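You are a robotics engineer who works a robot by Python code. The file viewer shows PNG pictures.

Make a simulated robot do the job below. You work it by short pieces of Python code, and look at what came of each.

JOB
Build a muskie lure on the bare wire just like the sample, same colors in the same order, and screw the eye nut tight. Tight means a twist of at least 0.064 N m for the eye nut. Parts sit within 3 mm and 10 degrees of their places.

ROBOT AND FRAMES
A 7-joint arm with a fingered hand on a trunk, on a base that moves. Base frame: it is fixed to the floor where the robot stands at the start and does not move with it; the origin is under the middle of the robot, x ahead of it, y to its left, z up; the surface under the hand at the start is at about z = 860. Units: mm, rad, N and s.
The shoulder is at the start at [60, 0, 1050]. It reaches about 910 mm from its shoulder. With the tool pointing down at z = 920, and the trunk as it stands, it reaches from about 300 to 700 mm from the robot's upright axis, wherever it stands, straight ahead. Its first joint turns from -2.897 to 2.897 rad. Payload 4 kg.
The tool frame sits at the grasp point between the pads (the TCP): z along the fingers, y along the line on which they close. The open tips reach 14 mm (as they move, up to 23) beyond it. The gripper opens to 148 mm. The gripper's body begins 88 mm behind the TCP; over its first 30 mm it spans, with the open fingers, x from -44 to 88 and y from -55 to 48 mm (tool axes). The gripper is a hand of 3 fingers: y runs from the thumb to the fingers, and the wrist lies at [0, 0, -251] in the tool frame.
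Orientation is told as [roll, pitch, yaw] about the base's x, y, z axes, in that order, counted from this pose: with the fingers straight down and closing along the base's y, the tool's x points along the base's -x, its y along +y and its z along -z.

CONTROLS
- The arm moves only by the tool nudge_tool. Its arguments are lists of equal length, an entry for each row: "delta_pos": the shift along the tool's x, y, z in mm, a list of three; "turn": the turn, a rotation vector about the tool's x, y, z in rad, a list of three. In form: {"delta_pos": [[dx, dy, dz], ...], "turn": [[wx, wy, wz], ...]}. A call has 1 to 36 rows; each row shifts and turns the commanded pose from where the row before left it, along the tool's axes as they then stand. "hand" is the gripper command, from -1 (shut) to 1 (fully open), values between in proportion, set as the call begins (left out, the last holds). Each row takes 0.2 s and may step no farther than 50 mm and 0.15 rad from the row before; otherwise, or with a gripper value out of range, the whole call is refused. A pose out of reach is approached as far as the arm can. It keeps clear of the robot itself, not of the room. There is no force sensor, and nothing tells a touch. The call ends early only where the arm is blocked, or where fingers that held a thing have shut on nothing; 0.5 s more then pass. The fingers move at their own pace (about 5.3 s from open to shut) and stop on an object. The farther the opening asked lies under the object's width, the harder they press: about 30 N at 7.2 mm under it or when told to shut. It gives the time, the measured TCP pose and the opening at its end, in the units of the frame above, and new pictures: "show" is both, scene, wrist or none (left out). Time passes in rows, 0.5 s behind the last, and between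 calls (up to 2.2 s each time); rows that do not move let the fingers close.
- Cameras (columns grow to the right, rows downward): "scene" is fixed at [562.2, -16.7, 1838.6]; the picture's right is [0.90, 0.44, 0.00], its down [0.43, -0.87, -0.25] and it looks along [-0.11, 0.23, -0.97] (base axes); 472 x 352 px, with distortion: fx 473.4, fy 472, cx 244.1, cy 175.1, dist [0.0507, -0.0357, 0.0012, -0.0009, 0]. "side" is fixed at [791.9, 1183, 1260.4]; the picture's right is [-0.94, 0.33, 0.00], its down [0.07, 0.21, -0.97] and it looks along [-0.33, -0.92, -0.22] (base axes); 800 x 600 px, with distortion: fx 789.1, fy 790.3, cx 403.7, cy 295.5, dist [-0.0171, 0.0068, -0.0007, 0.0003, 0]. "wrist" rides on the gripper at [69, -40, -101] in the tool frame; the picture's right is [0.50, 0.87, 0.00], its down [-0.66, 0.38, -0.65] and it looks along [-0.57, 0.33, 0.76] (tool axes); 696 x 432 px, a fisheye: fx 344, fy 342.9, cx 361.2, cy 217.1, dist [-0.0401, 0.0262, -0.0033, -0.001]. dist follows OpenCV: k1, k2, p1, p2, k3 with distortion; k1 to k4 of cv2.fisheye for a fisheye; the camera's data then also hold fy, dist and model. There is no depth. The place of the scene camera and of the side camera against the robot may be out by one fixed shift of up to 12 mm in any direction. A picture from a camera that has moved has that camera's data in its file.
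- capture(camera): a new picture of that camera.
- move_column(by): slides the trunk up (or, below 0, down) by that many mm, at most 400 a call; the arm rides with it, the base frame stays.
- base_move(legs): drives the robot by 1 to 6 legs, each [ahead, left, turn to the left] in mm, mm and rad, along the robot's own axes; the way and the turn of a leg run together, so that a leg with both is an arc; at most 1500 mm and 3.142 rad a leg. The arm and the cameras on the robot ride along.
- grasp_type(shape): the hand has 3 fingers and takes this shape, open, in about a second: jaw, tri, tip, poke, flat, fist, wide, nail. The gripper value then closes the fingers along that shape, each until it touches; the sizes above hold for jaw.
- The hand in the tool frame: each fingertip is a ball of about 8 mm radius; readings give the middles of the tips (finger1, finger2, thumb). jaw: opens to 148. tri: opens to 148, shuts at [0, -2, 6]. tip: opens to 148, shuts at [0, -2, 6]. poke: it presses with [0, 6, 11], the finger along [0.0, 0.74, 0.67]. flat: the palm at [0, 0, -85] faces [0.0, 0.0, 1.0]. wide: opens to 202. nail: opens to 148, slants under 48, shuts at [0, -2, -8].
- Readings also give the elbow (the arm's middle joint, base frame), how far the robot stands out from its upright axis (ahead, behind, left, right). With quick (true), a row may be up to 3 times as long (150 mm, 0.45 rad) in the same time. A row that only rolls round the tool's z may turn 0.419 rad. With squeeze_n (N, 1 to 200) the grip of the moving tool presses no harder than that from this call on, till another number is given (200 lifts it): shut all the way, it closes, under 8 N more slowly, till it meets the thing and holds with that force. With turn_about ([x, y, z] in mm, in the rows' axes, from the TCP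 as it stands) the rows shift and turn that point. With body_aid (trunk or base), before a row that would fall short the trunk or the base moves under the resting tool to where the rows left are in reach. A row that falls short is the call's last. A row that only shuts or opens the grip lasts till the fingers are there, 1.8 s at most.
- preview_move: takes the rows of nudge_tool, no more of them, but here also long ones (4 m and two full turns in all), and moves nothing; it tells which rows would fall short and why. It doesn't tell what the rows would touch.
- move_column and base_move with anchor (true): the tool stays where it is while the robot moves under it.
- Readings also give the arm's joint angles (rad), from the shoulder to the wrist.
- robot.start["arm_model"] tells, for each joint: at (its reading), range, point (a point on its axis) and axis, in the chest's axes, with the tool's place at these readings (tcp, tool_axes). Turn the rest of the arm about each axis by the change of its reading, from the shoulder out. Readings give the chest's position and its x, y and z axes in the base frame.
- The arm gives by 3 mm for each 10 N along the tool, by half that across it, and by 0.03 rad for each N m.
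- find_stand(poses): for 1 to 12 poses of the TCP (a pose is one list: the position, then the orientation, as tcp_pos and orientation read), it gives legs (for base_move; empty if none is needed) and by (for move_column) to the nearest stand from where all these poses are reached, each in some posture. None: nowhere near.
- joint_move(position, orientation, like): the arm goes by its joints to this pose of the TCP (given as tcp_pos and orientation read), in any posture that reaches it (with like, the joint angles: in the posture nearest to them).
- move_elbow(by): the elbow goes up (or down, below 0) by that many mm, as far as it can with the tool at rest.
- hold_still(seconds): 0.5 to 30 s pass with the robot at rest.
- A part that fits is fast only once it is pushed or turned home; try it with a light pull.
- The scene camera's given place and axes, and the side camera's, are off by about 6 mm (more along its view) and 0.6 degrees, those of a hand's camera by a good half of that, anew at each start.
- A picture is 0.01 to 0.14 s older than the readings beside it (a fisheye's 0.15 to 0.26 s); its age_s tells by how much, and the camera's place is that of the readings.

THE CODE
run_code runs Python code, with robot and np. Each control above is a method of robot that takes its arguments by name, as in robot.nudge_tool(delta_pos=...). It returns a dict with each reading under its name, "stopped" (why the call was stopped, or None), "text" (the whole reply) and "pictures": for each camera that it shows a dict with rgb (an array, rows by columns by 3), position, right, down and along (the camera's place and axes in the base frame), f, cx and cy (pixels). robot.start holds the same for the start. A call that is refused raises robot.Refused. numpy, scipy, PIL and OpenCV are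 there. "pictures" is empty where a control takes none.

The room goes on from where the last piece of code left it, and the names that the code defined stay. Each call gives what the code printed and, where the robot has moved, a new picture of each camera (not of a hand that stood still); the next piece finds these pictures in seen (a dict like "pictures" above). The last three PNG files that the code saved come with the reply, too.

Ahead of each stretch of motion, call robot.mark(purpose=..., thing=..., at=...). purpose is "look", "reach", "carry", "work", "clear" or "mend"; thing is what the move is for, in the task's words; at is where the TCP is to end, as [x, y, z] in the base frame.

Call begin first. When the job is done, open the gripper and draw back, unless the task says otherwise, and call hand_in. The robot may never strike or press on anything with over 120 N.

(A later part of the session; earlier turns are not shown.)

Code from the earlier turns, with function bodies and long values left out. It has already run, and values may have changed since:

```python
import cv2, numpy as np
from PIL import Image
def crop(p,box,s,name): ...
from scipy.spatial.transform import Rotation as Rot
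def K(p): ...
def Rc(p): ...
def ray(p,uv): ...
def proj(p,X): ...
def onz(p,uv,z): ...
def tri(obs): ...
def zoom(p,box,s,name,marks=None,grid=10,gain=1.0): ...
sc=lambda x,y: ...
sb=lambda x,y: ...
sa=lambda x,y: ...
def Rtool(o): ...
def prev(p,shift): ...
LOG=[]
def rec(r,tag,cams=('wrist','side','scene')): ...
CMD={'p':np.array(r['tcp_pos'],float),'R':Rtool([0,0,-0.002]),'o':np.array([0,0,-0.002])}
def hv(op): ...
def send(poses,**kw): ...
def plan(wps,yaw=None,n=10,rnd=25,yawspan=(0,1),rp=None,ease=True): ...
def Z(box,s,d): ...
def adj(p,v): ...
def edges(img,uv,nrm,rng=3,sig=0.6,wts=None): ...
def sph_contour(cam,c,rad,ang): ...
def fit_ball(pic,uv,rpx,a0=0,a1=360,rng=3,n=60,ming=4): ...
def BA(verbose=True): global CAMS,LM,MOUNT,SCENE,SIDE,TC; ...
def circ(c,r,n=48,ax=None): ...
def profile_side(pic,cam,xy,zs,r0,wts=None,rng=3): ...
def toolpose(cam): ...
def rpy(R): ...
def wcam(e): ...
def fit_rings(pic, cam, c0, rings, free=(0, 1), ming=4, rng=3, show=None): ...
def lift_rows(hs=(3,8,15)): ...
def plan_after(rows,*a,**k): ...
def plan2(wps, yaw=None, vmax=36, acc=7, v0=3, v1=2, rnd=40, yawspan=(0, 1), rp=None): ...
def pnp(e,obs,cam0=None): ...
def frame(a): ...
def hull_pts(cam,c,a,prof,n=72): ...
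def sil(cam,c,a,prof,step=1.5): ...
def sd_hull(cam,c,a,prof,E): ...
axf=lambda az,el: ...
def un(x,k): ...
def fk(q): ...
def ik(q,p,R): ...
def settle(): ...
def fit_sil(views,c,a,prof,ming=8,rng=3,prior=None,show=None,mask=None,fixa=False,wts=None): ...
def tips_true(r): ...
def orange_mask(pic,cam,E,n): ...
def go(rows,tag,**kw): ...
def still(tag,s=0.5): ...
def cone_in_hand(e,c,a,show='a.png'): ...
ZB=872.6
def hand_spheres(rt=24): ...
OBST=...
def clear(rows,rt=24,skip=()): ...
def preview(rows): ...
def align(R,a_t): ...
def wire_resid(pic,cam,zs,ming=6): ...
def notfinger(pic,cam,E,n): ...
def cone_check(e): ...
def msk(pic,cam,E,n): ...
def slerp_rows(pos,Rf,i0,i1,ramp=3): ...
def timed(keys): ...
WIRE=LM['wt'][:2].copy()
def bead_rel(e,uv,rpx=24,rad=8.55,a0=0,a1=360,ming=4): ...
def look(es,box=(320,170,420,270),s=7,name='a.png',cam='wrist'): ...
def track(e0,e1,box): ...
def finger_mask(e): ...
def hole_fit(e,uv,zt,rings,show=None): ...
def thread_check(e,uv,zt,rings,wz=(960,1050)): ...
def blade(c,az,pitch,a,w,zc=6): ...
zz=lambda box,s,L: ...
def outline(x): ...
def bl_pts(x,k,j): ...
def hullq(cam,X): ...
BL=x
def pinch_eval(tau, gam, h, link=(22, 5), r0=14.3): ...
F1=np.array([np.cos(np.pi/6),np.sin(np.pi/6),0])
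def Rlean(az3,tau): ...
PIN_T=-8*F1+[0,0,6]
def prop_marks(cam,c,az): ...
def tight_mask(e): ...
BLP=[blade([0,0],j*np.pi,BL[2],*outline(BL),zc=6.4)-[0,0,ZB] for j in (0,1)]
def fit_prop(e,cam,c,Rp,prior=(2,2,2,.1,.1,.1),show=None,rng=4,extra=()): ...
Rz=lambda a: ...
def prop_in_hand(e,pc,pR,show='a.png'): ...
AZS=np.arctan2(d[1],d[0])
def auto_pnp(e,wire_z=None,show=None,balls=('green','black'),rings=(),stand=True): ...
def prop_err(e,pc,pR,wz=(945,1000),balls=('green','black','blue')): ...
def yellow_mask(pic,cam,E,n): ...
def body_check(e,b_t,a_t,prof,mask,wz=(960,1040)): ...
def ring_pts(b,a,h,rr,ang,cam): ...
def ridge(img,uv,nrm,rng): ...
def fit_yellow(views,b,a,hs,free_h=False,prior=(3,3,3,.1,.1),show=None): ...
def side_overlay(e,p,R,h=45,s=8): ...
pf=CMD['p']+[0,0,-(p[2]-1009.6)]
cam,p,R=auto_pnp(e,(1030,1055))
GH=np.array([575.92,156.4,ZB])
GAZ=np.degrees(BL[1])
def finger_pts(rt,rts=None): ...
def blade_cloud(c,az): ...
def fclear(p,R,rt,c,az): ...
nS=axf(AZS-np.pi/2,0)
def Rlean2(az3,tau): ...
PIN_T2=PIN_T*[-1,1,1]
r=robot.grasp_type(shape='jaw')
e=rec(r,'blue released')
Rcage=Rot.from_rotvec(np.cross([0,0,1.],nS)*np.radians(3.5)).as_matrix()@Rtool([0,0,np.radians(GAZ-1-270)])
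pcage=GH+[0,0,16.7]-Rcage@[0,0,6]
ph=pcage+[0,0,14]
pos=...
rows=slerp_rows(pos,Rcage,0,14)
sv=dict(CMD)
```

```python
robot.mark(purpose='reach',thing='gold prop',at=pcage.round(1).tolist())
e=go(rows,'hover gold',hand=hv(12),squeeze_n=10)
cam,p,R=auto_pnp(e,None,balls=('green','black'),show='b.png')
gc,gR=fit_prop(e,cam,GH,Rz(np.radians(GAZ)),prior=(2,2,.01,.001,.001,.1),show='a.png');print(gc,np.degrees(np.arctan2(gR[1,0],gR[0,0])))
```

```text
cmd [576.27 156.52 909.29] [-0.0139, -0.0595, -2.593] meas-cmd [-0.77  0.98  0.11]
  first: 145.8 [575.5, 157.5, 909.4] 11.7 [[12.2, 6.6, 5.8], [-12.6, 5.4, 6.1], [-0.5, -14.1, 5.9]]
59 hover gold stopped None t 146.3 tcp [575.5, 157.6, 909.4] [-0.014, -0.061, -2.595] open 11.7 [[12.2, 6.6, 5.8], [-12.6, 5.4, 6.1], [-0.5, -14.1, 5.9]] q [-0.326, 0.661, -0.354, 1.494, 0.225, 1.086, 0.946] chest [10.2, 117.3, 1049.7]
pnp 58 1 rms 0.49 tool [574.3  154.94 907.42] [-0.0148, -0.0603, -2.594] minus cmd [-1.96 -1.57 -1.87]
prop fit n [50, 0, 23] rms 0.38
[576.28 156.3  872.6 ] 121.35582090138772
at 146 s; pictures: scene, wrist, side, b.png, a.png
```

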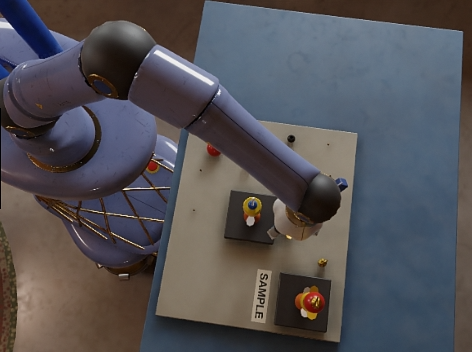

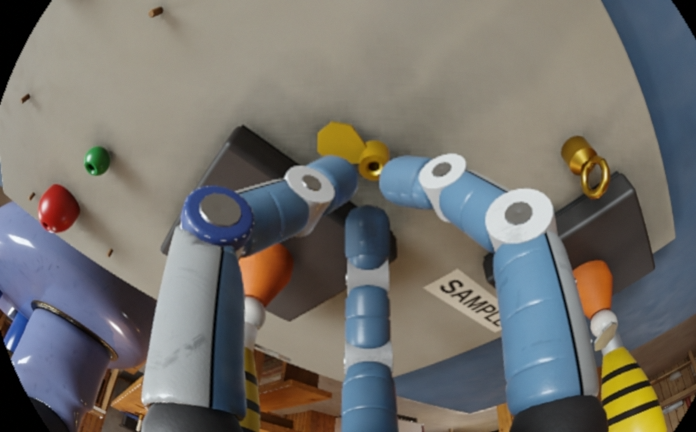

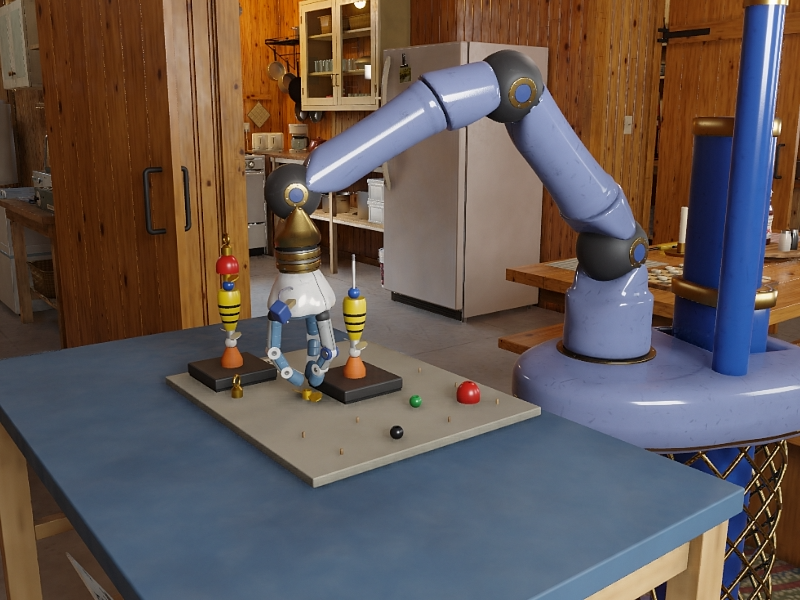

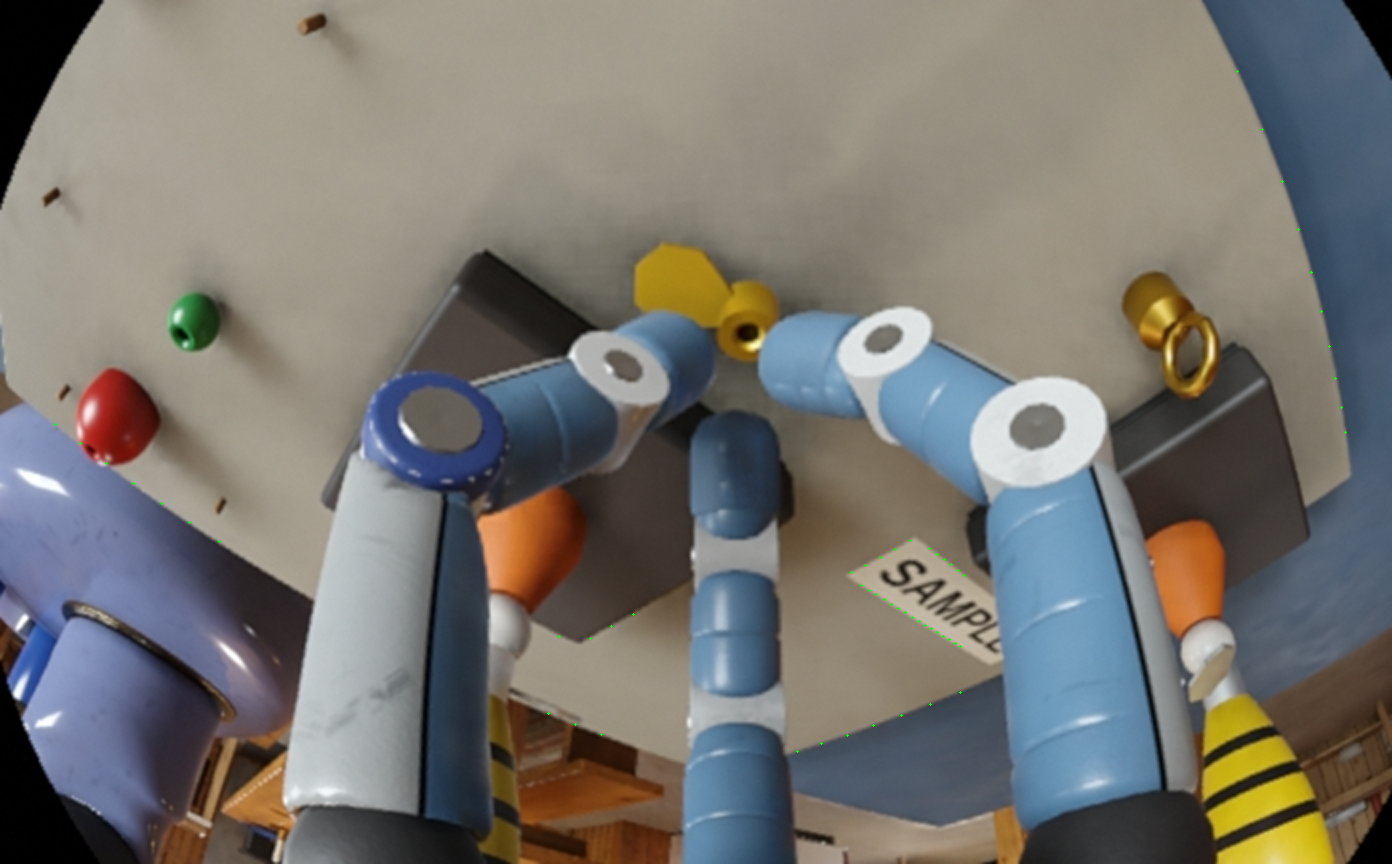

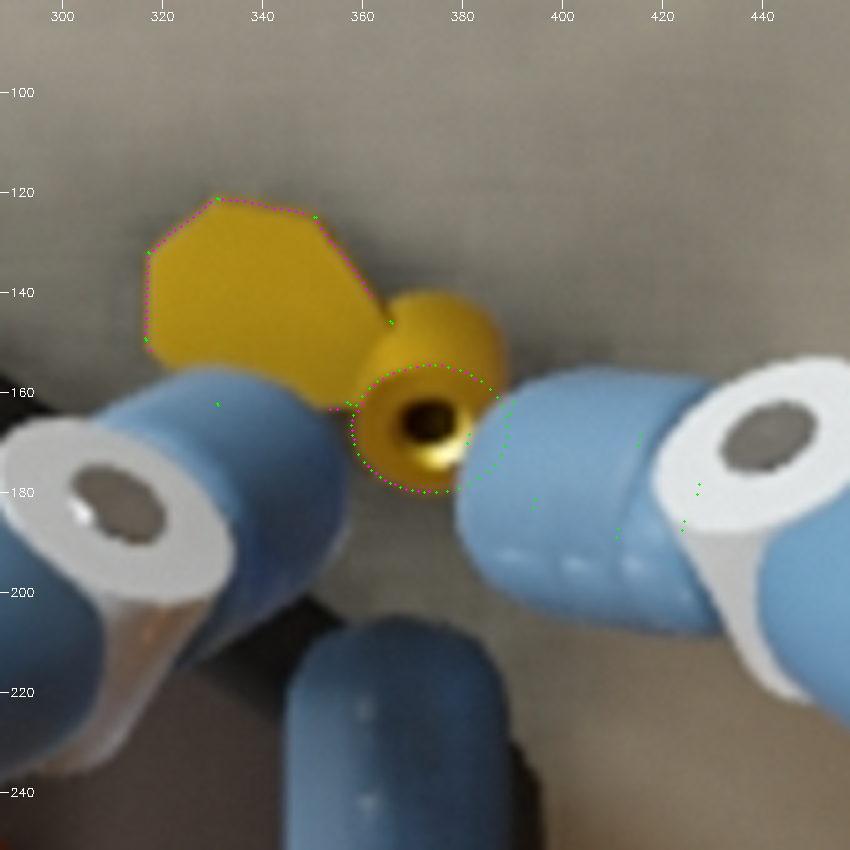

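```python
tgt=gc+[0,0,16.6]-R@np.array([-0.1,-0.5,6]);d=tgt-p;print(d)
d[:2]*=0.75
pf=CMD['p']+d
rows=timed([(2,np.r_[pf[:2],pf[2]+6]),(5,pf)])
e=go(rows,'cage gold')
cam,p,R=auto_pnp(e,None,balls=('green','black'))
gc2,gR2=fit_prop(e,cam,gc,gR,prior=(2,2,.01,.001,.001,.1),show='a.png');print(gc2,np.degrees(np.arctan2(gR2[1,0],gR2[0,0])))
print((np.array(e['r']['fingertips'])@R.T+p-gc2).round(1),fclear(p,R,13.8,gc2,121.4))
```

```text
[  2.67   1.1  -12.24]
cmd [578.27 157.34 897.05] [-0.0139, -0.0595, -2.593] meas-cmd [-0.47 -1.14 -0.55]
  first: 147.5 [577.8, 156.2, 896.5] 11.7 [[12.2, 6.6, 5.8], [-12.6, 5.4, 6.1], [-0.5, -14.1, 5.9]]
60 cage gold stopped None t 148.0 tcp [577.8, 156.1, 896.6] [-0.013, -0.058, -2.594] open 11.7 [[12.2, 6.6, 5.8], [-12.6, 5.4, 6.1], [-0.5, -14.1, 5.9]] q [-0.323, 0.681, -0.349, 1.499, 0.23, 1.063, 0.942] chest [10.2, 117.3, 1049.7]
pnp 56 1 rms 0.59 tool [575.54 154.69 896.15] [-0.0148, -0.0589, -2.5938] minus cmd [-2.73 -2.65 -0.9 ]
prop fit n [40, 0, 16] rms 0.4
[576.   156.39 872.6 ] 120.62991764708643
[[ 13.   -1.1  16.9]
 [ -8.7 -13.   18.1]
 [ -8.6  10.   17.9]] {'stand': [29.9, 2.2, 9.3], 'blade': [0.7, 8.3, 0.8], 'hub': [0.1, 3.1, 0.5], 'tipz': [16.8, 18.2, 17.8]}
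at 148 s; pictures: scene, wrist, side, a.png
```

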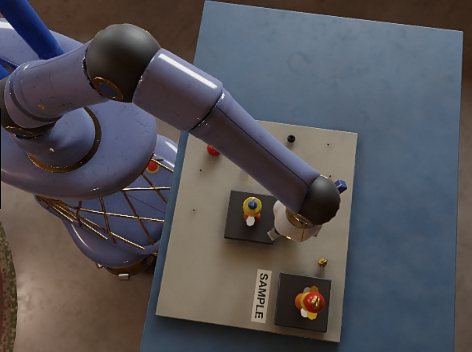

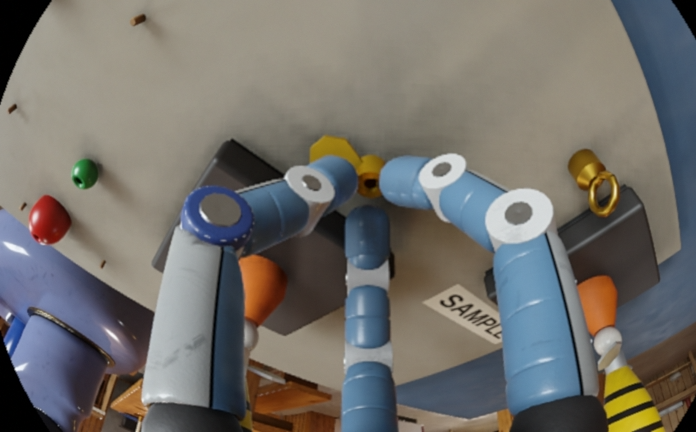

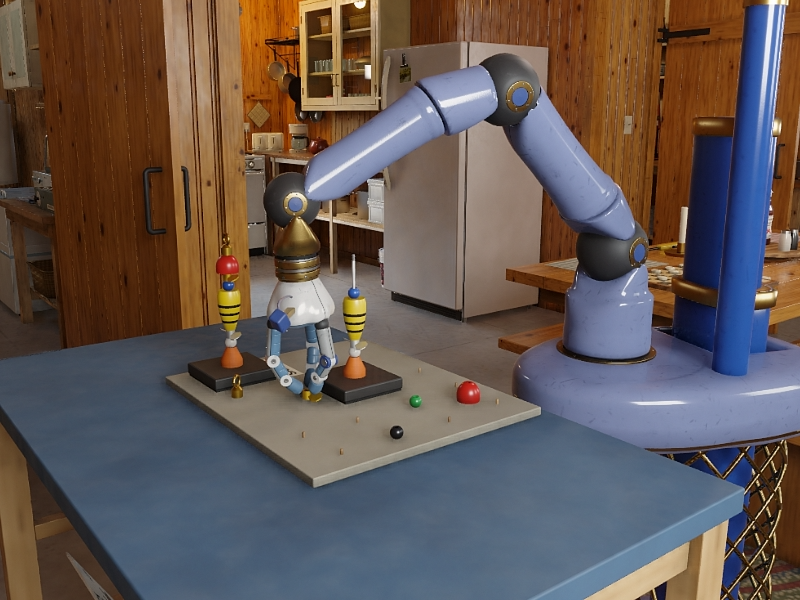

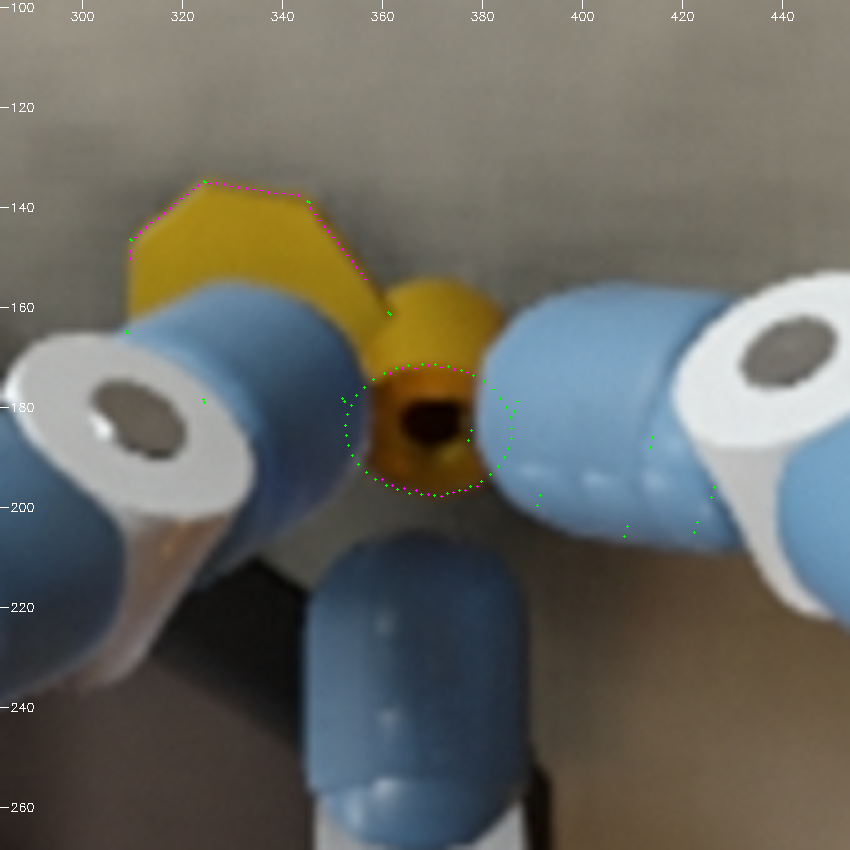

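```python
sd_=axf(np.radians(35),0);p0=CMD['p'].copy()
robot.mark(purpose='work',thing='gold prop',at=(p0+27*sd_+[0,0,-1.2]).round(1).tolist())
rows=[(p0+s*sd_+[0,0.3,-dz],CMD['o']) for s,dz in ((1,.7),(2.3,1.2),(4,1.2),(6,1.2),(8,1.2),(10,1.2))]
e=go(rows,'slide gold 1')
cam,p,R=auto_pnp(e,None,balls=('green','black'))
gc3,gR3=fit_prop(e,cam,gc2+7.5*sd_,gR2,prior=(3,3,.01,.001,.001,.2),show='a.png',rng=5);print(gc3,np.degrees(np.arctan2(gR3[1,0],gR3[0,0])))
print((np.array(e['r']['fingertips'])@R.T+p-gc3).round(1))
```

```text
cmd [586.46 163.37 895.85] [-0.0139, -0.0595, -2.593] meas-cmd [ 1.14  0.33 -1.45]
  first: 149.7 [587.6, 163.7, 894.4] 11.8 [[12.2, 6.6, 5.8], [-12.3, 7.9, 5.8], [-0.5, -14.1, 5.9]]
61 slide gold 1 stopped None t 150.2 tcp [587.5, 163.6, 894.2] [-0.014, -0.059, -2.595] open 11.8 [[12.2, 6.6, 5.8], [-12.3, 7.9, 5.8], [-0.5, -14.1, 5.9]] q [-0.323, 0.712, -0.344, 1.45, 0.236, 1.08, 0.955] chest [10.2, 117.3, 1049.7]
pnp 62 1 rms 0.51 tool [585.24 160.81 894.07] [-0.016, -0.0593, -2.5949] minus cmd [-1.22 -2.56 -1.77]
prop fit n [21, 8, 9] rms 0.44
[581.81 161.6  872.6 ] 126.00582512986732
[[ 16.9  -0.2  14.9]
 [ -3.3 -14.   16.3]
 [ -4.7  10.9  15.8]]
at 150 s; pictures: scene, wrist, side, a.png
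```

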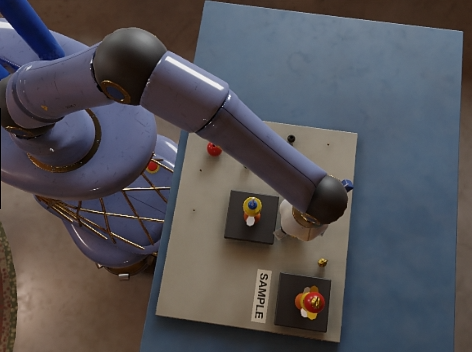

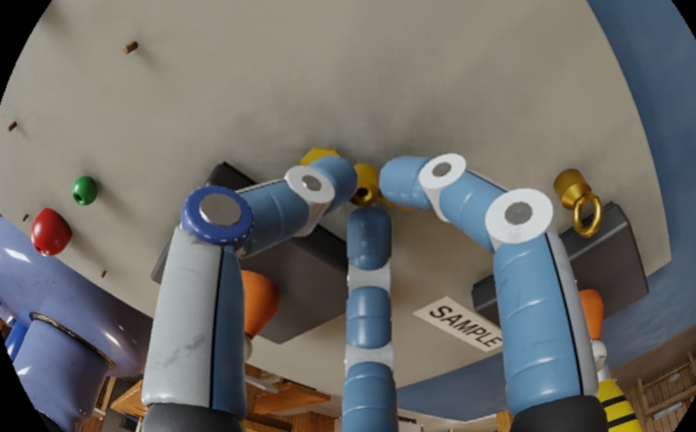

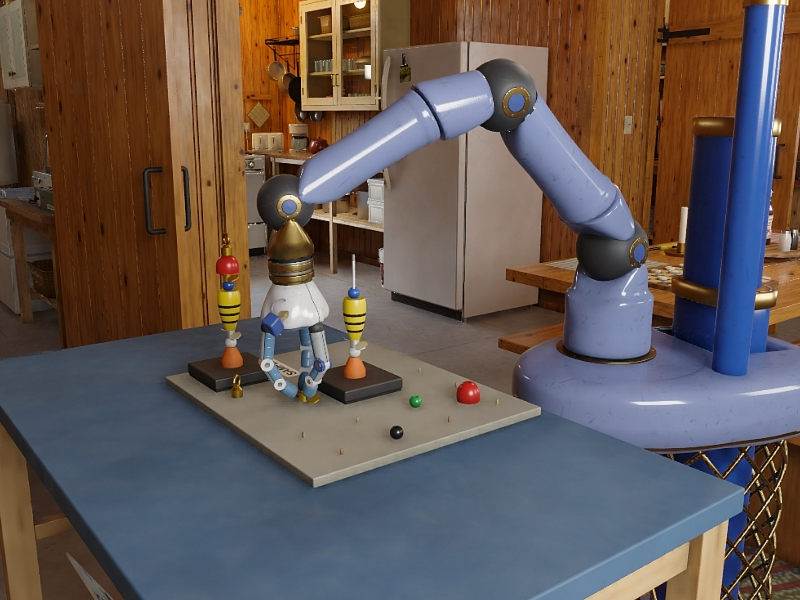

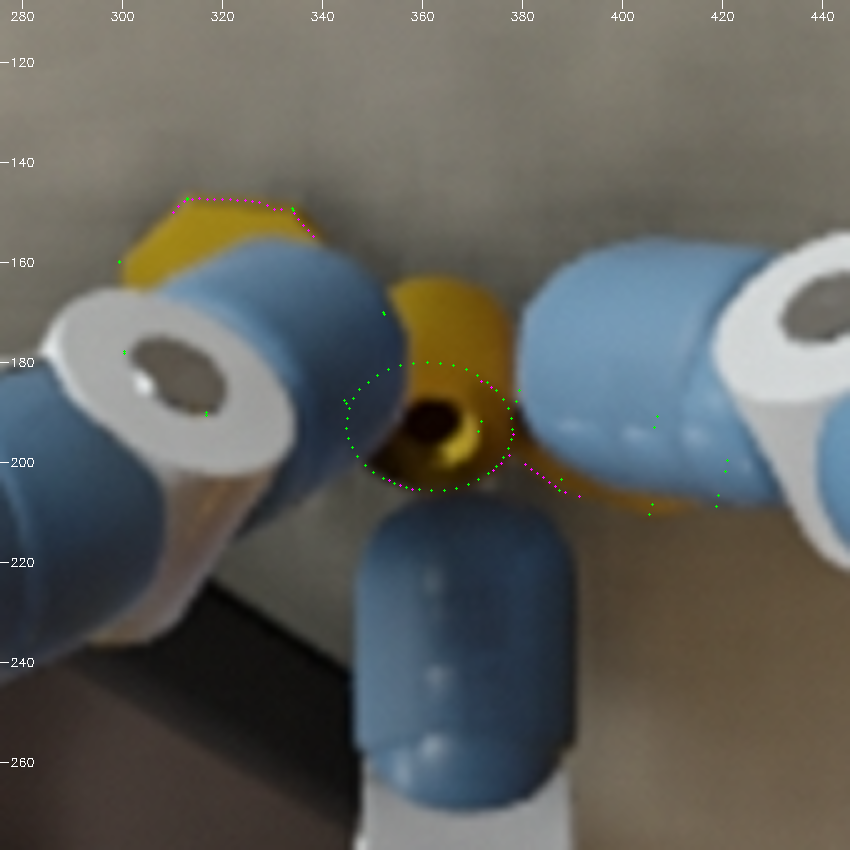

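```python
sd_=axf(np.radians(66),0);p0=CMD['p'].copy()
robot.mark(purpose='work',thing='gold prop',at=(p0+20*sd_).round(1).tolist())
rows=[(p0+s*sd_,CMD['o']) for s in (1.5,4,7,10,13,16,18.5,20)]
e=go(rows,'slide gold 2')
cam,p,R=auto_pnp(e,None,balls=('green','black'))
gc4,gR4=fit_prop(e,cam,gc3+20*sd_,gR3,prior=(3,3,.01,.001,.001,.2),show='a.png',rng=5);print(gc4,np.degrees(np.arctan2(gR4[1,0],gR4[0,0])),(gc4[:2]-WIRE)@nS[:2]-50)
print((np.array(e['r']['fingertips'])@R.T+p-gc4).round(1))
```

```text
cmd [594.6  181.64 895.85] [-0.0139, -0.0595, -2.593] meas-cmd [ 2.2   1.46 -0.65]
  first: 152.2 [596.8, 183.1, 895.2] 11.8 [[12.2, 6.6, 5.8], [-12.3, 7.9, 5.8], [-0.5, -14.1, 5.9]]
62 slide gold 2 stopped None t 152.7 tcp [596.7, 183.0, 895.2] [-0.014, -0.059, -2.593] open 11.7 [[12.2, 6.6, 5.8], [-12.3, 7.9, 5.8], [-0.5, -14.1, 5.9]] q [-0.346, 0.742, -0.339, 1.393, 0.237, 1.108, 0.993] chest [10.1, 117.3, 1049.7]
pnp 68 1 rms 0.62 tool [593.62 180.45 894.43] [-0.0158, -0.0605, -2.5941] minus cmd [-0.98 -1.2  -1.41]
prop fit n [6, 0, 6] rms 0.56
[592.18 180.01 872.6 ] 125.85106484772616 48.82912106198019
[[ 14.9   1.   15.2]
 [ -5.3 -12.8  16.7]
 [ -6.7  12.1  16.2]]
at 153 s; pictures: scene, wrist, side, a.png
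```

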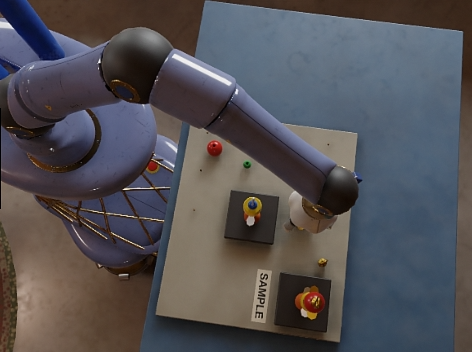

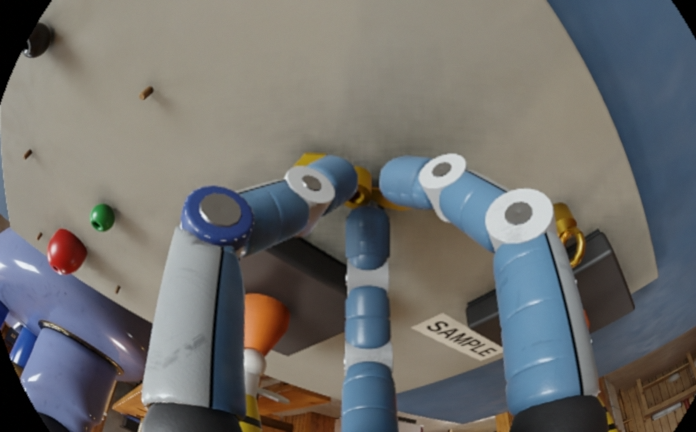

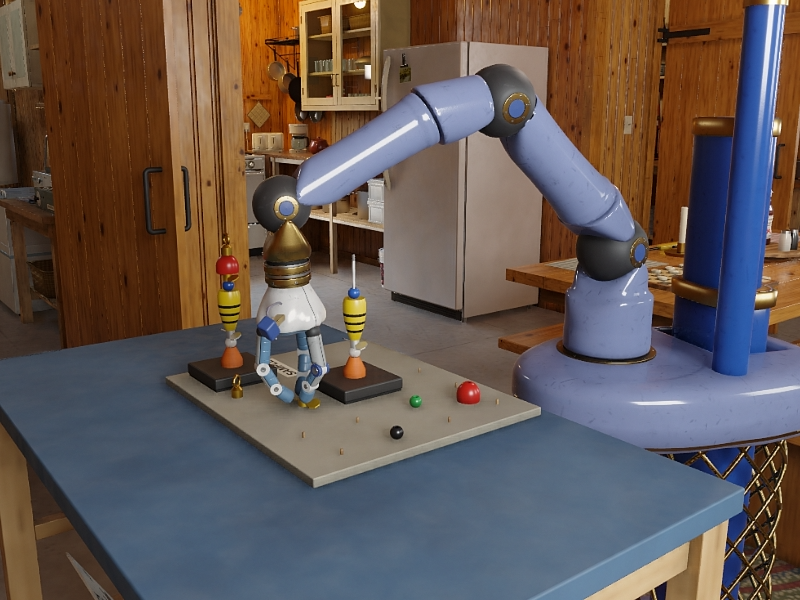

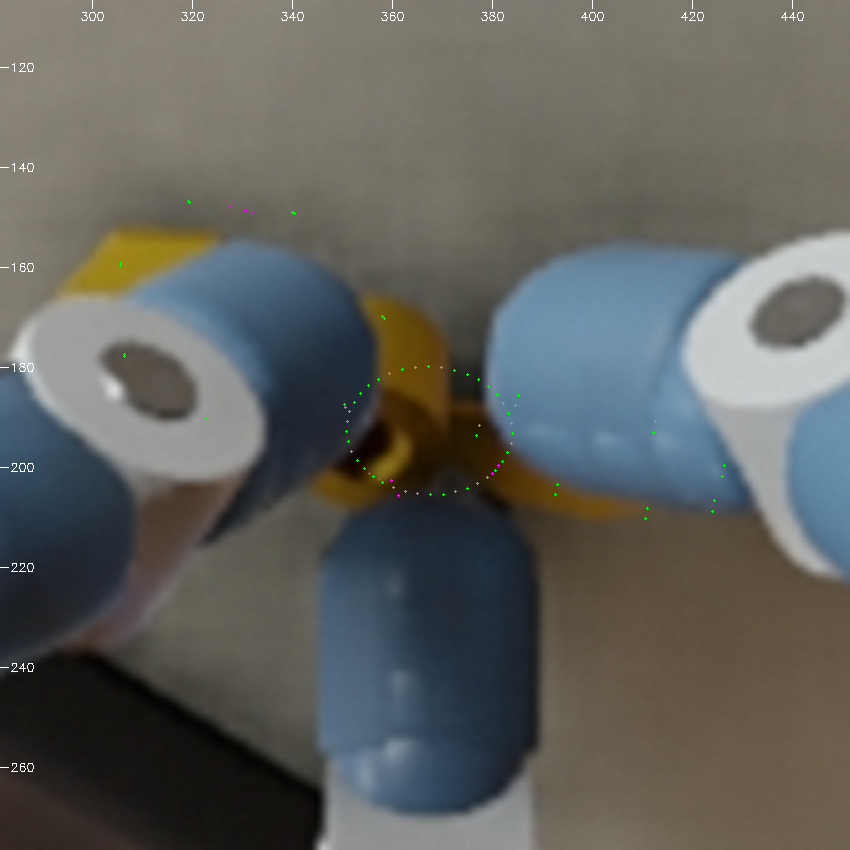

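```python
c0=onz(cam,(354.5,197),ZB+12)-[0,0,12]
gc4,gR4=fit_prop(e,cam,c0,Rz(np.radians(129)),prior=(3,3,.01,.001,.001,.2),show='a.png',rng=3);gaz=np.degrees(np.arctan2(gR4[1,0],gR4[0,0]));print(gc4,gaz,(gc4[:2]-WIRE)@nS[:2]-50)
print((np.array(e['r']['fingertips'])@R.T+p-gc4).round(1))
for nm,az3,RL,PT in (('f2',gaz+157,Rlean2,PIN_T2),('f1',gaz-23,Rlean,PIN_T)):
    Rg=RL(az3,8);pg=gc4+[0,0,9]-.8*axf(np.radians(az3),0)-Rg@PT;print(nm,pg,rpy(Rg),fclear(pg,Rg,19.5,gc4,gaz))
    sv=dict(CMD);CMD.update(p=pg,o=rpy(Rg),R=Rg);print(clear([(pg,rpy(Rg))],19.5));CMD.update(sv)
```

```text
prop fit n [0, 18, 10] rms 0.42
[586.81 181.12 872.6 ] 129.86870388796302 44.072051054073356
[[ 20.3  -0.1  15.2]
 [  0.1 -13.9  16.7]
 [ -1.3  11.   16.2]]
f2 [588.63 175.1  888.65] [ 0.07 -0.12 -1.8 ] {'stand': [53.0, 32.3, 1.8], 'blade': [4.2, 2.0, 0.4], 'hub': [2.6, 11.9, 2.6], 'tipz': [8.8, 12.8, 8.8]}
{'wire': (48.2, 0), 'sample': (87.1, 0), 'sprop1': (75.1, 0), 'sprop2': (100.4, 0), 'yellow': (34.3, 0), 'red': (150.0, 0), 'green': (89.3, 0), 'black': (104.1, 0), 'pA': (165.9, 0), 'pB': (165.9, 0), 'pC': (148.6, 0), 'pD': (67.9, 0), 'pE': (70.1, 0), 'pF': (202.4, 0), 'pG': (113.4, 0), 'bluew': (42.6, 0), 'silverw': (24.7, 0), 'nut': (48.6, 0), 'board': (-0.7, 0), 'stand': (1.8, 0)}
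f1 [584.98 187.13 888.65] [ 0.07  0.12 -0.75] {'stand': [34.2, 52.9, 1.5], 'blade': [2.0, 0.4, 4.2], 'hub': [11.9, 2.6, 2.6], 'tipz': [12.8, 8.8, 8.8]}
{'wire': (29.6, 0), 'sample': (88.7, 0), 'sprop1': (90.8, 0), 'sprop2': (83.9, 0), 'yellow': (15.5, 0), 'red': (152.2, 0), 'green': (113.4, 0), 'black': (108.8, 0), 'pA': (159.9, 0), 'pB': (169.0, 0), 'pC': (159.3, 0), 'pD': (50.8, 0), 'pE': (66.8, 0), 'pF': (200.2, 0), 'pG': (118.4, 0), 'bluew': (23.3, 0), 'silverw': (9.9, 0), 'nut': (43.6, 0), 'board': (-0.7, 0), 'stand': (1.3, 0)}
at 153 s; pictures: a.png
```

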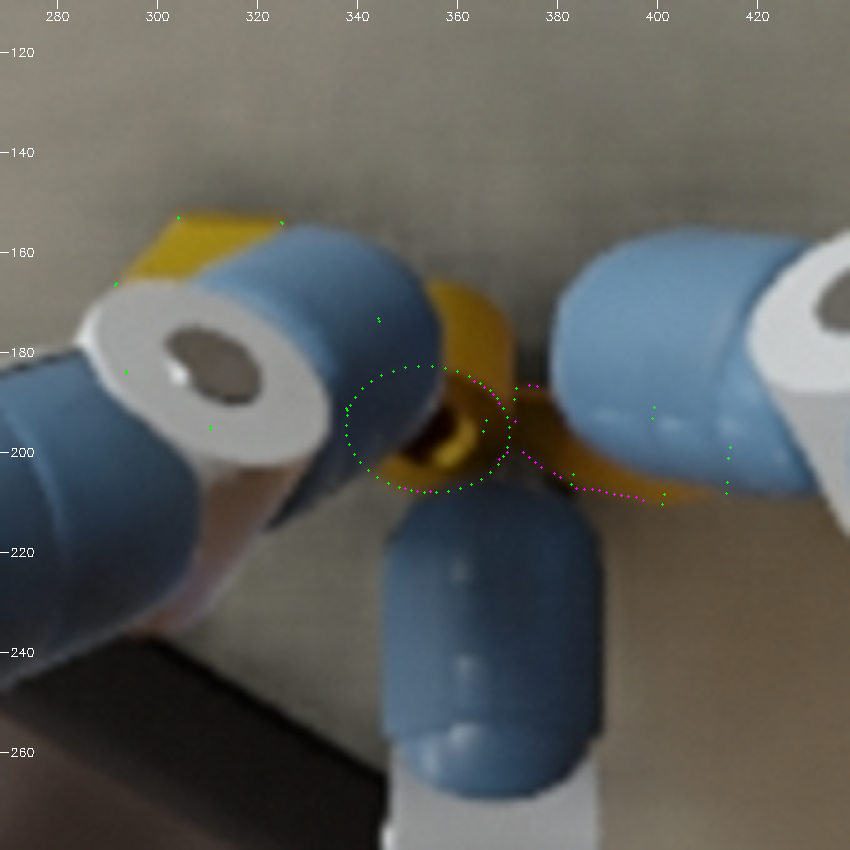

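```python
def onplane(uv,n,d):
    r_=ray(TC,uv);n=np.array(n,float);return TC['position']+r_*(d-TC['position']@n)/(r_@n)
for w in (9,10.5):
    print(w,'thumb kn',onplane((309.5,183.5),[1,0,0],w),'prox',onplane((219,210),[1,0,0],w+2),'disc edge',onplane((333,193),[1,0,0],w))
    l=np.array([.5,-.866,0]);q=onplane((441,169),l,w);q2=onplane((518,213),l,w+2);print('  f1 kn r',q@F1,q[2],'prox',q2@F1,q2[2])
look([LOG[35],LOG[36],LOG[38]],box=(280,120,480,280),s=3)
```

```text
9 thumb kn [  9.   -26.71 -14.55] prox [ 11.   -47.44 -41.7 ] disc edge [  9.   -18.77 -14.06]
  f1 kn r 30.490191900240657 -8.90912505492264 prox 45.231379824033894 -41.24426335570312
10.5 thumb kn [ 10.5  -27.12 -16.71] prox [ 12.5  -47.32 -43.21] disc edge [ 10.5  -19.39 -16.23]
  f1 kn r 30.64803085182778 -11.079269999487394 prox 45.02512757239877 -42.676700875112196
at 153 s; pictures: a.png
```

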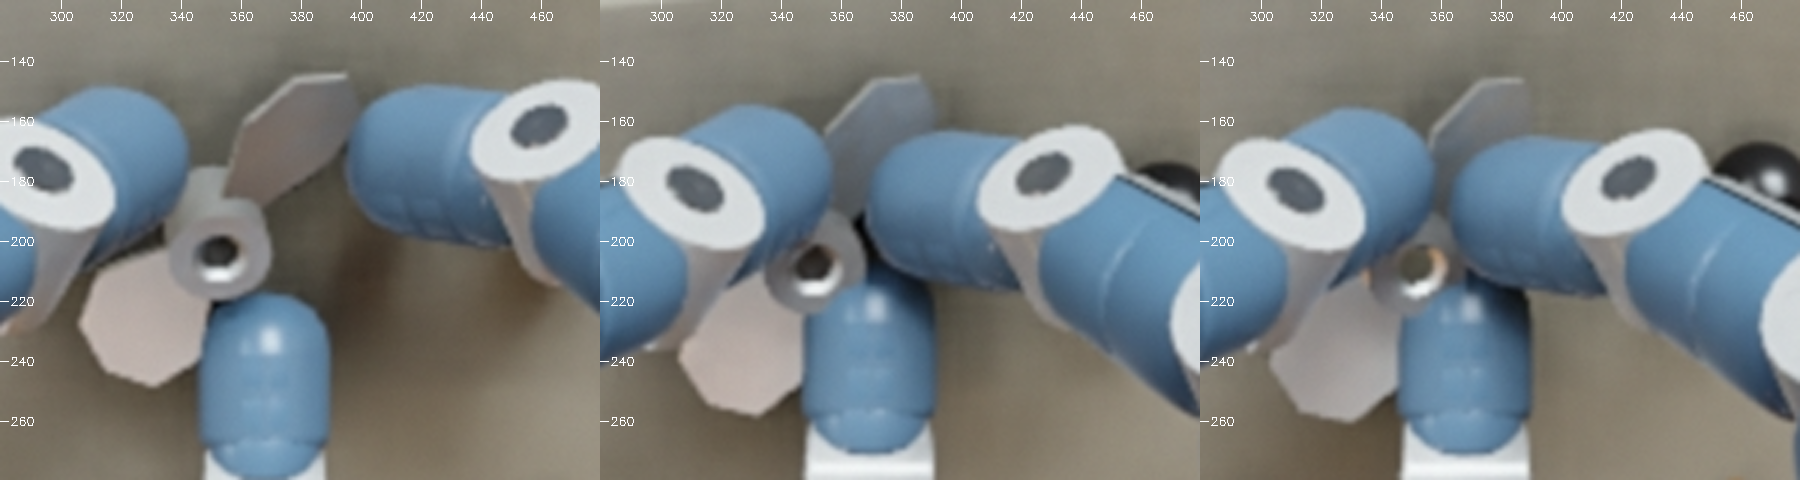

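```python
az3=gaz+157;Rg=Rlean2(az3,8);pg=gc4+[0,0,9]-.8*axf(np.radians(az3),0)-Rg@PIN_T2
off=np.array([-0.7,-1.5,-1.3]);pf=pg-off+[0,0,4.5];p0=CMD['p'].copy()
pos=timed([(2,p0+[0,0,7]),(7,np.r_[pf[:2],p0[2]+7]),(11,pf)])
rows=slerp_rows(pos,Rg,1,8,ramp=2);print(preview(rows))
for r_ in rows:print(np.round(r_[0],1),fclear(r_[0]+off,Rtool(r_[1]),19.8,gc4,gaz))
robot.mark(purpose='reach',thing='gold prop',at=pg.round(1).tolist())
e=go(rows,'near gold pinch',hand=hv(24))
cam,p,R=auto_pnp(e,None,balls=('green','black'))
gc5,gR5=fit_prop(e,cam,gc4,gR4,prior=(3,3,.01,.001,.001,.2),show='a.png',rng=4);gaz=np.degrees(np.arctan2(gR5[1,0],gR5[0,0]));print(gc5,gaz)
print(((np.array(e['r']['fingertips'])@R.T+p-gc5)@gR5).round(1))
```

```text
max step 3.5 0.11467550015776959
every row is in reach
fingertips at the last pose, as now bent (base frame): [[601.0, 186.0, 887.0], [595.0, 163.0, 890.0], [577.0, 179.0, 887.0]]
[594.6 181.6 899.3] {'stand': [61.0, 16.8, 32.0], 'blade': [5.9, 10.4, 6.8], 'hub': [13.0, 6.7, 4.4], 'tipz': [18.3, 20.3, 19.7]}
[594.6 181.6 902.8] {'stand': [61.3, 19.9, 31.1], 'blade': [8.5, 13.3, 9.2], 'hub': [14.3, 9.4, 6.5], 'tipz': [21.8, 23.9, 23.1]}
[594.  181.1 902.8] {'stand': [61.1, 21.7, 26.7], 'blade': [8.9, 13.4, 7.5], 'hub': [13.6, 10.6, 5.6], 'tipz': [21.9, 24.2, 22.8]}
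[592.7 179.9 902.8] {'stand': [59.6, 23.1, 21.8], 'blade': [8.5, 13.9, 5.4], 'hub': [12.2, 12.2, 4.9], 'tipz': [21.9, 24.4, 22.5]}
[591.2 178.4 902.8] {'stand': [57.6, 24.6, 17.2], 'blade': [7.9, 14.5, 3.8], 'hub': [10.3, 14.0, 4.9], 'tipz': [21.9, 24.7, 22.3]}
[589.9 177.1 902.8] {'stand': [55.7, 26.7, 13.6], 'blade': [7.7, 14.8, 3.6], 'hub': [8.5, 15.4, 5.4], 'tipz': [21.9, 25.0, 22.1]}
[589.3 176.6 902.8] {'stand': [54.5, 29.7, 11.4], 'blade': [8.2, 14.5, 4.5], 'hub': [7.4, 16.1, 6.0], 'tipz': [21.8, 25.3, 21.9]}
[589.3 176.6 901.5] {'stand': [53.7, 32.9, 9.0], 'blade': [8.2, 12.7, 4.5], 'hub': [6.0, 15.6, 5.5], 'tipz': [20.4, 24.3, 20.4]}
[589.3 176.6 898.7] {'stand': [53.2, 33.8, 6.2], 'blade': [6.9, 9.8, 3.2], 'hub': [4.1, 14.4, 4.1], 'tipz': [17.4, 21.6, 17.4]}
[589.3 176.6 895.8] {'stand': [53.2, 33.1, 4.6], 'blade': [5.5, 7.3, 1.7], 'hub': [3.2, 13.3, 3.2], 'tipz': [14.5, 18.7, 14.5]}
[589.3 176.6 894.5] {'stand': [53.2, 32.8, 3.6], 'blade': [5.1, 6.1, 1.2], 'hub': [2.9, 12.9, 2.9], 'tipz': [13.2, 17.4, 13.2]}
cmd [589.33 176.6  894.45] [0.0702, -0.1208, -1.8042] meas-cmd [ 0.37  0.5  -0.05]
  first: 155.4 [589.7, 177.1, 894.4] 24.0 [[17.7, 9.4, 5.9], [-16.7, 9.7, 5.6], [-0.7, -20.0, 6.1]]
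63 near gold pinch stopped None t 155.9 tcp [589.7, 177.2, 894.2] [0.072, -0.12, -1.807] open 24.0 [[17.7, 9.4, 5.9], [-16.7, 9.7, 5.6], [-0.7, -20.0, 6.1]] q [-0.339, 0.656, -0.223, 1.532, -0.003, 0.942, 0.394] chest [10.1, 117.3, 1049.7]
pnp 74 0 rms 0.39 tool [588.85 175.51 893.95] [0.0734, -0.1186, -1.8045] minus cmd [-0.48 -1.09 -0.51]
prop fit n [64, 48, 36] rms 0.56
[586.65 181.11 872.6 ] 130.29824968696943
[[ -3.6 -17.5  14.1]
 [-24.    9.8  18.5]
 [  9.1  14.8  13.9]]
at 156 s; pictures: scene, wrist, side, a.png
```

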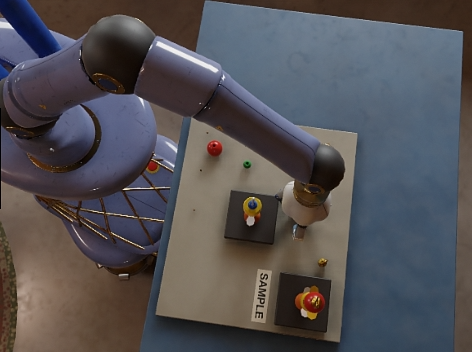

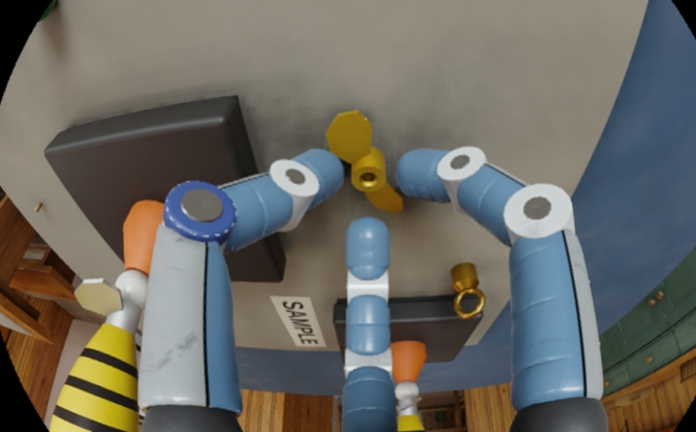

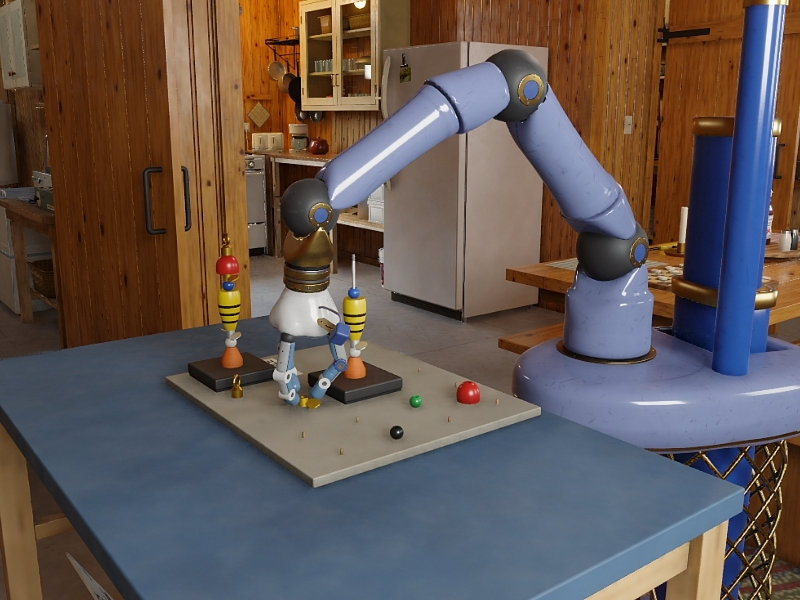

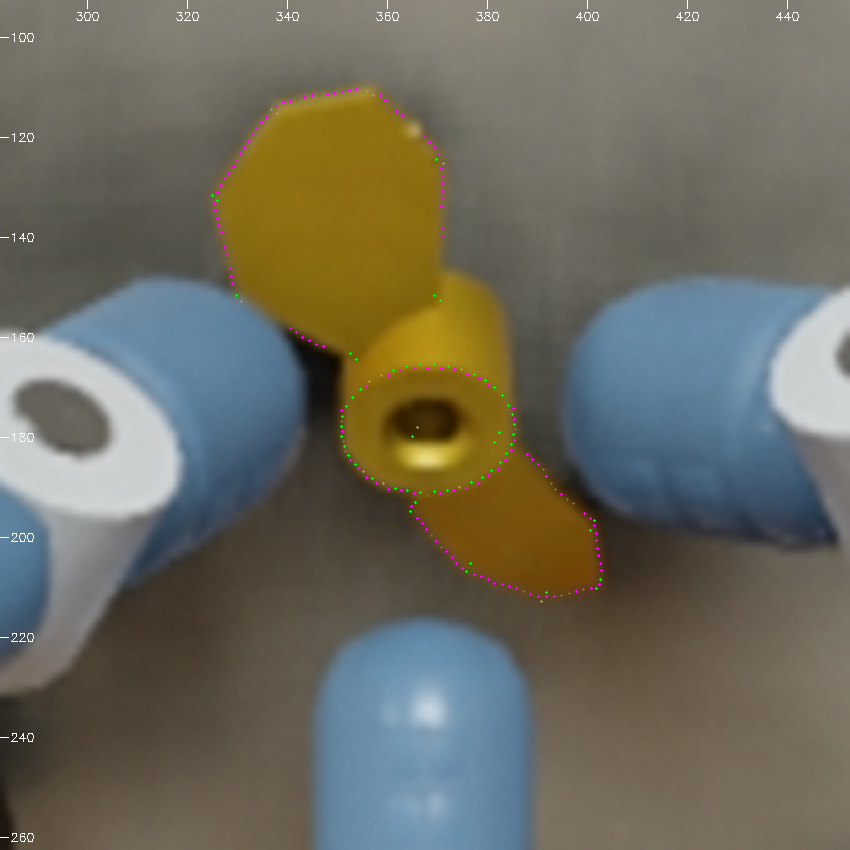

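```python
az3=gaz+157;pg=gc5+[0,0,9]-.8*axf(np.radians(az3),0)-R@PIN_T2
d=pg-p;print(d)
d[:2]*=0.6;d[2]+=0.3
rows=timed([(3,CMD['p']+d)])
e=go(rows,'at gold')
cam,p,R=auto_pnp(e,None,balls=('green','black'))
gc6,gR6=fit_prop(e,cam,gc5,gR5,prior=(3,3,.01,.001,.001,.2),show='a.png',rng=4);gaz=np.degrees(np.arctan2(gR6[1,0],gR6[0,0]));print(gc6,gaz,'err',p-pg)
print(((np.array(e['r']['fingertips'])@R.T+p-gc6)@gR6).round(1))
print('hub(9) in tool',R.T@(gc6+[0,0,9]-p))
e35=LOG[35];c35,p35,R35=auto_pnp(e35,None,balls=('green','black','blue'))
c0=onz(c35,(352.5,203),ZB+12)-[0,0,12];s35,sR35=fit_prop(e35,c35,c0,Rz(np.radians(70)),prior=(3,3,.01,.001,.001,.2),rng=4)
print('silver tips',((np.array(e35['r']['fingertips'])@R35.T+p35-s35)@sR35).round(1));h35=R35.T@(s35+[0,0,9]-p35);print(h35,'rotated',Rz(np.radians(120))@h35)
```

```text
[-0.41 -0.43 -5.29]
cmd [589.08 176.34 889.46] [0.0702, -0.1208, -1.8042] meas-cmd [ 1.22  1.16 -0.96]
  first: 156.7 [590.3, 177.5, 888.5] 24.1 [[17.7, 9.4, 5.9], [-16.7, 9.7, 5.6], [-0.7, -20.0, 6.1]]
64 at gold stopped None t 157.2 tcp [590.3, 177.5, 888.4] [0.072, -0.12, -1.807] open 24.1 [[17.7, 9.4, 5.9], [-16.7, 9.7, 5.6], [-0.7, -20.0, 6.1]] q [-0.339, 0.663, -0.222, 1.538, -0.002, 0.93, 0.394] chest [10.0, 117.3, 1049.7]
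pnp 74 0 rms 0.42 tool [588.62 175.87 888.69] [0.0726, -0.1195, -1.8047] minus cmd [-0.47 -0.48 -0.77]
prop fit n [57, 39, 36] rms 0.57
[586.63 181.9  872.6 ] 129.51127751818245 err [0.17 0.79 0.03]
[[ -3.5 -17.1   8.8]
 [-24.3   9.9  13.2]
 [  8.7  15.3   8.7]]
hub(9) in tool [ 6.22 -3.78  6.13]
pnp 27 2 rms 0.86 tool [460.8  314.55 889.36] [0.0814, 0.1191, -1.7872] minus cmd [ 0.91 -1.25  1.5 ]
prop fit n [53, 50, 31] rms 0.46
silver tips [[ 23.4 -12.2  13.4]
 [-11.1 -16.5   9.5]
 [  3.7  16.    9. ]]
[-5.43 -4.73  6.8 ] rotated [ 6.81 -2.34  6.8 ]
at 157 s; pictures: scene, wrist, side, a.png
```

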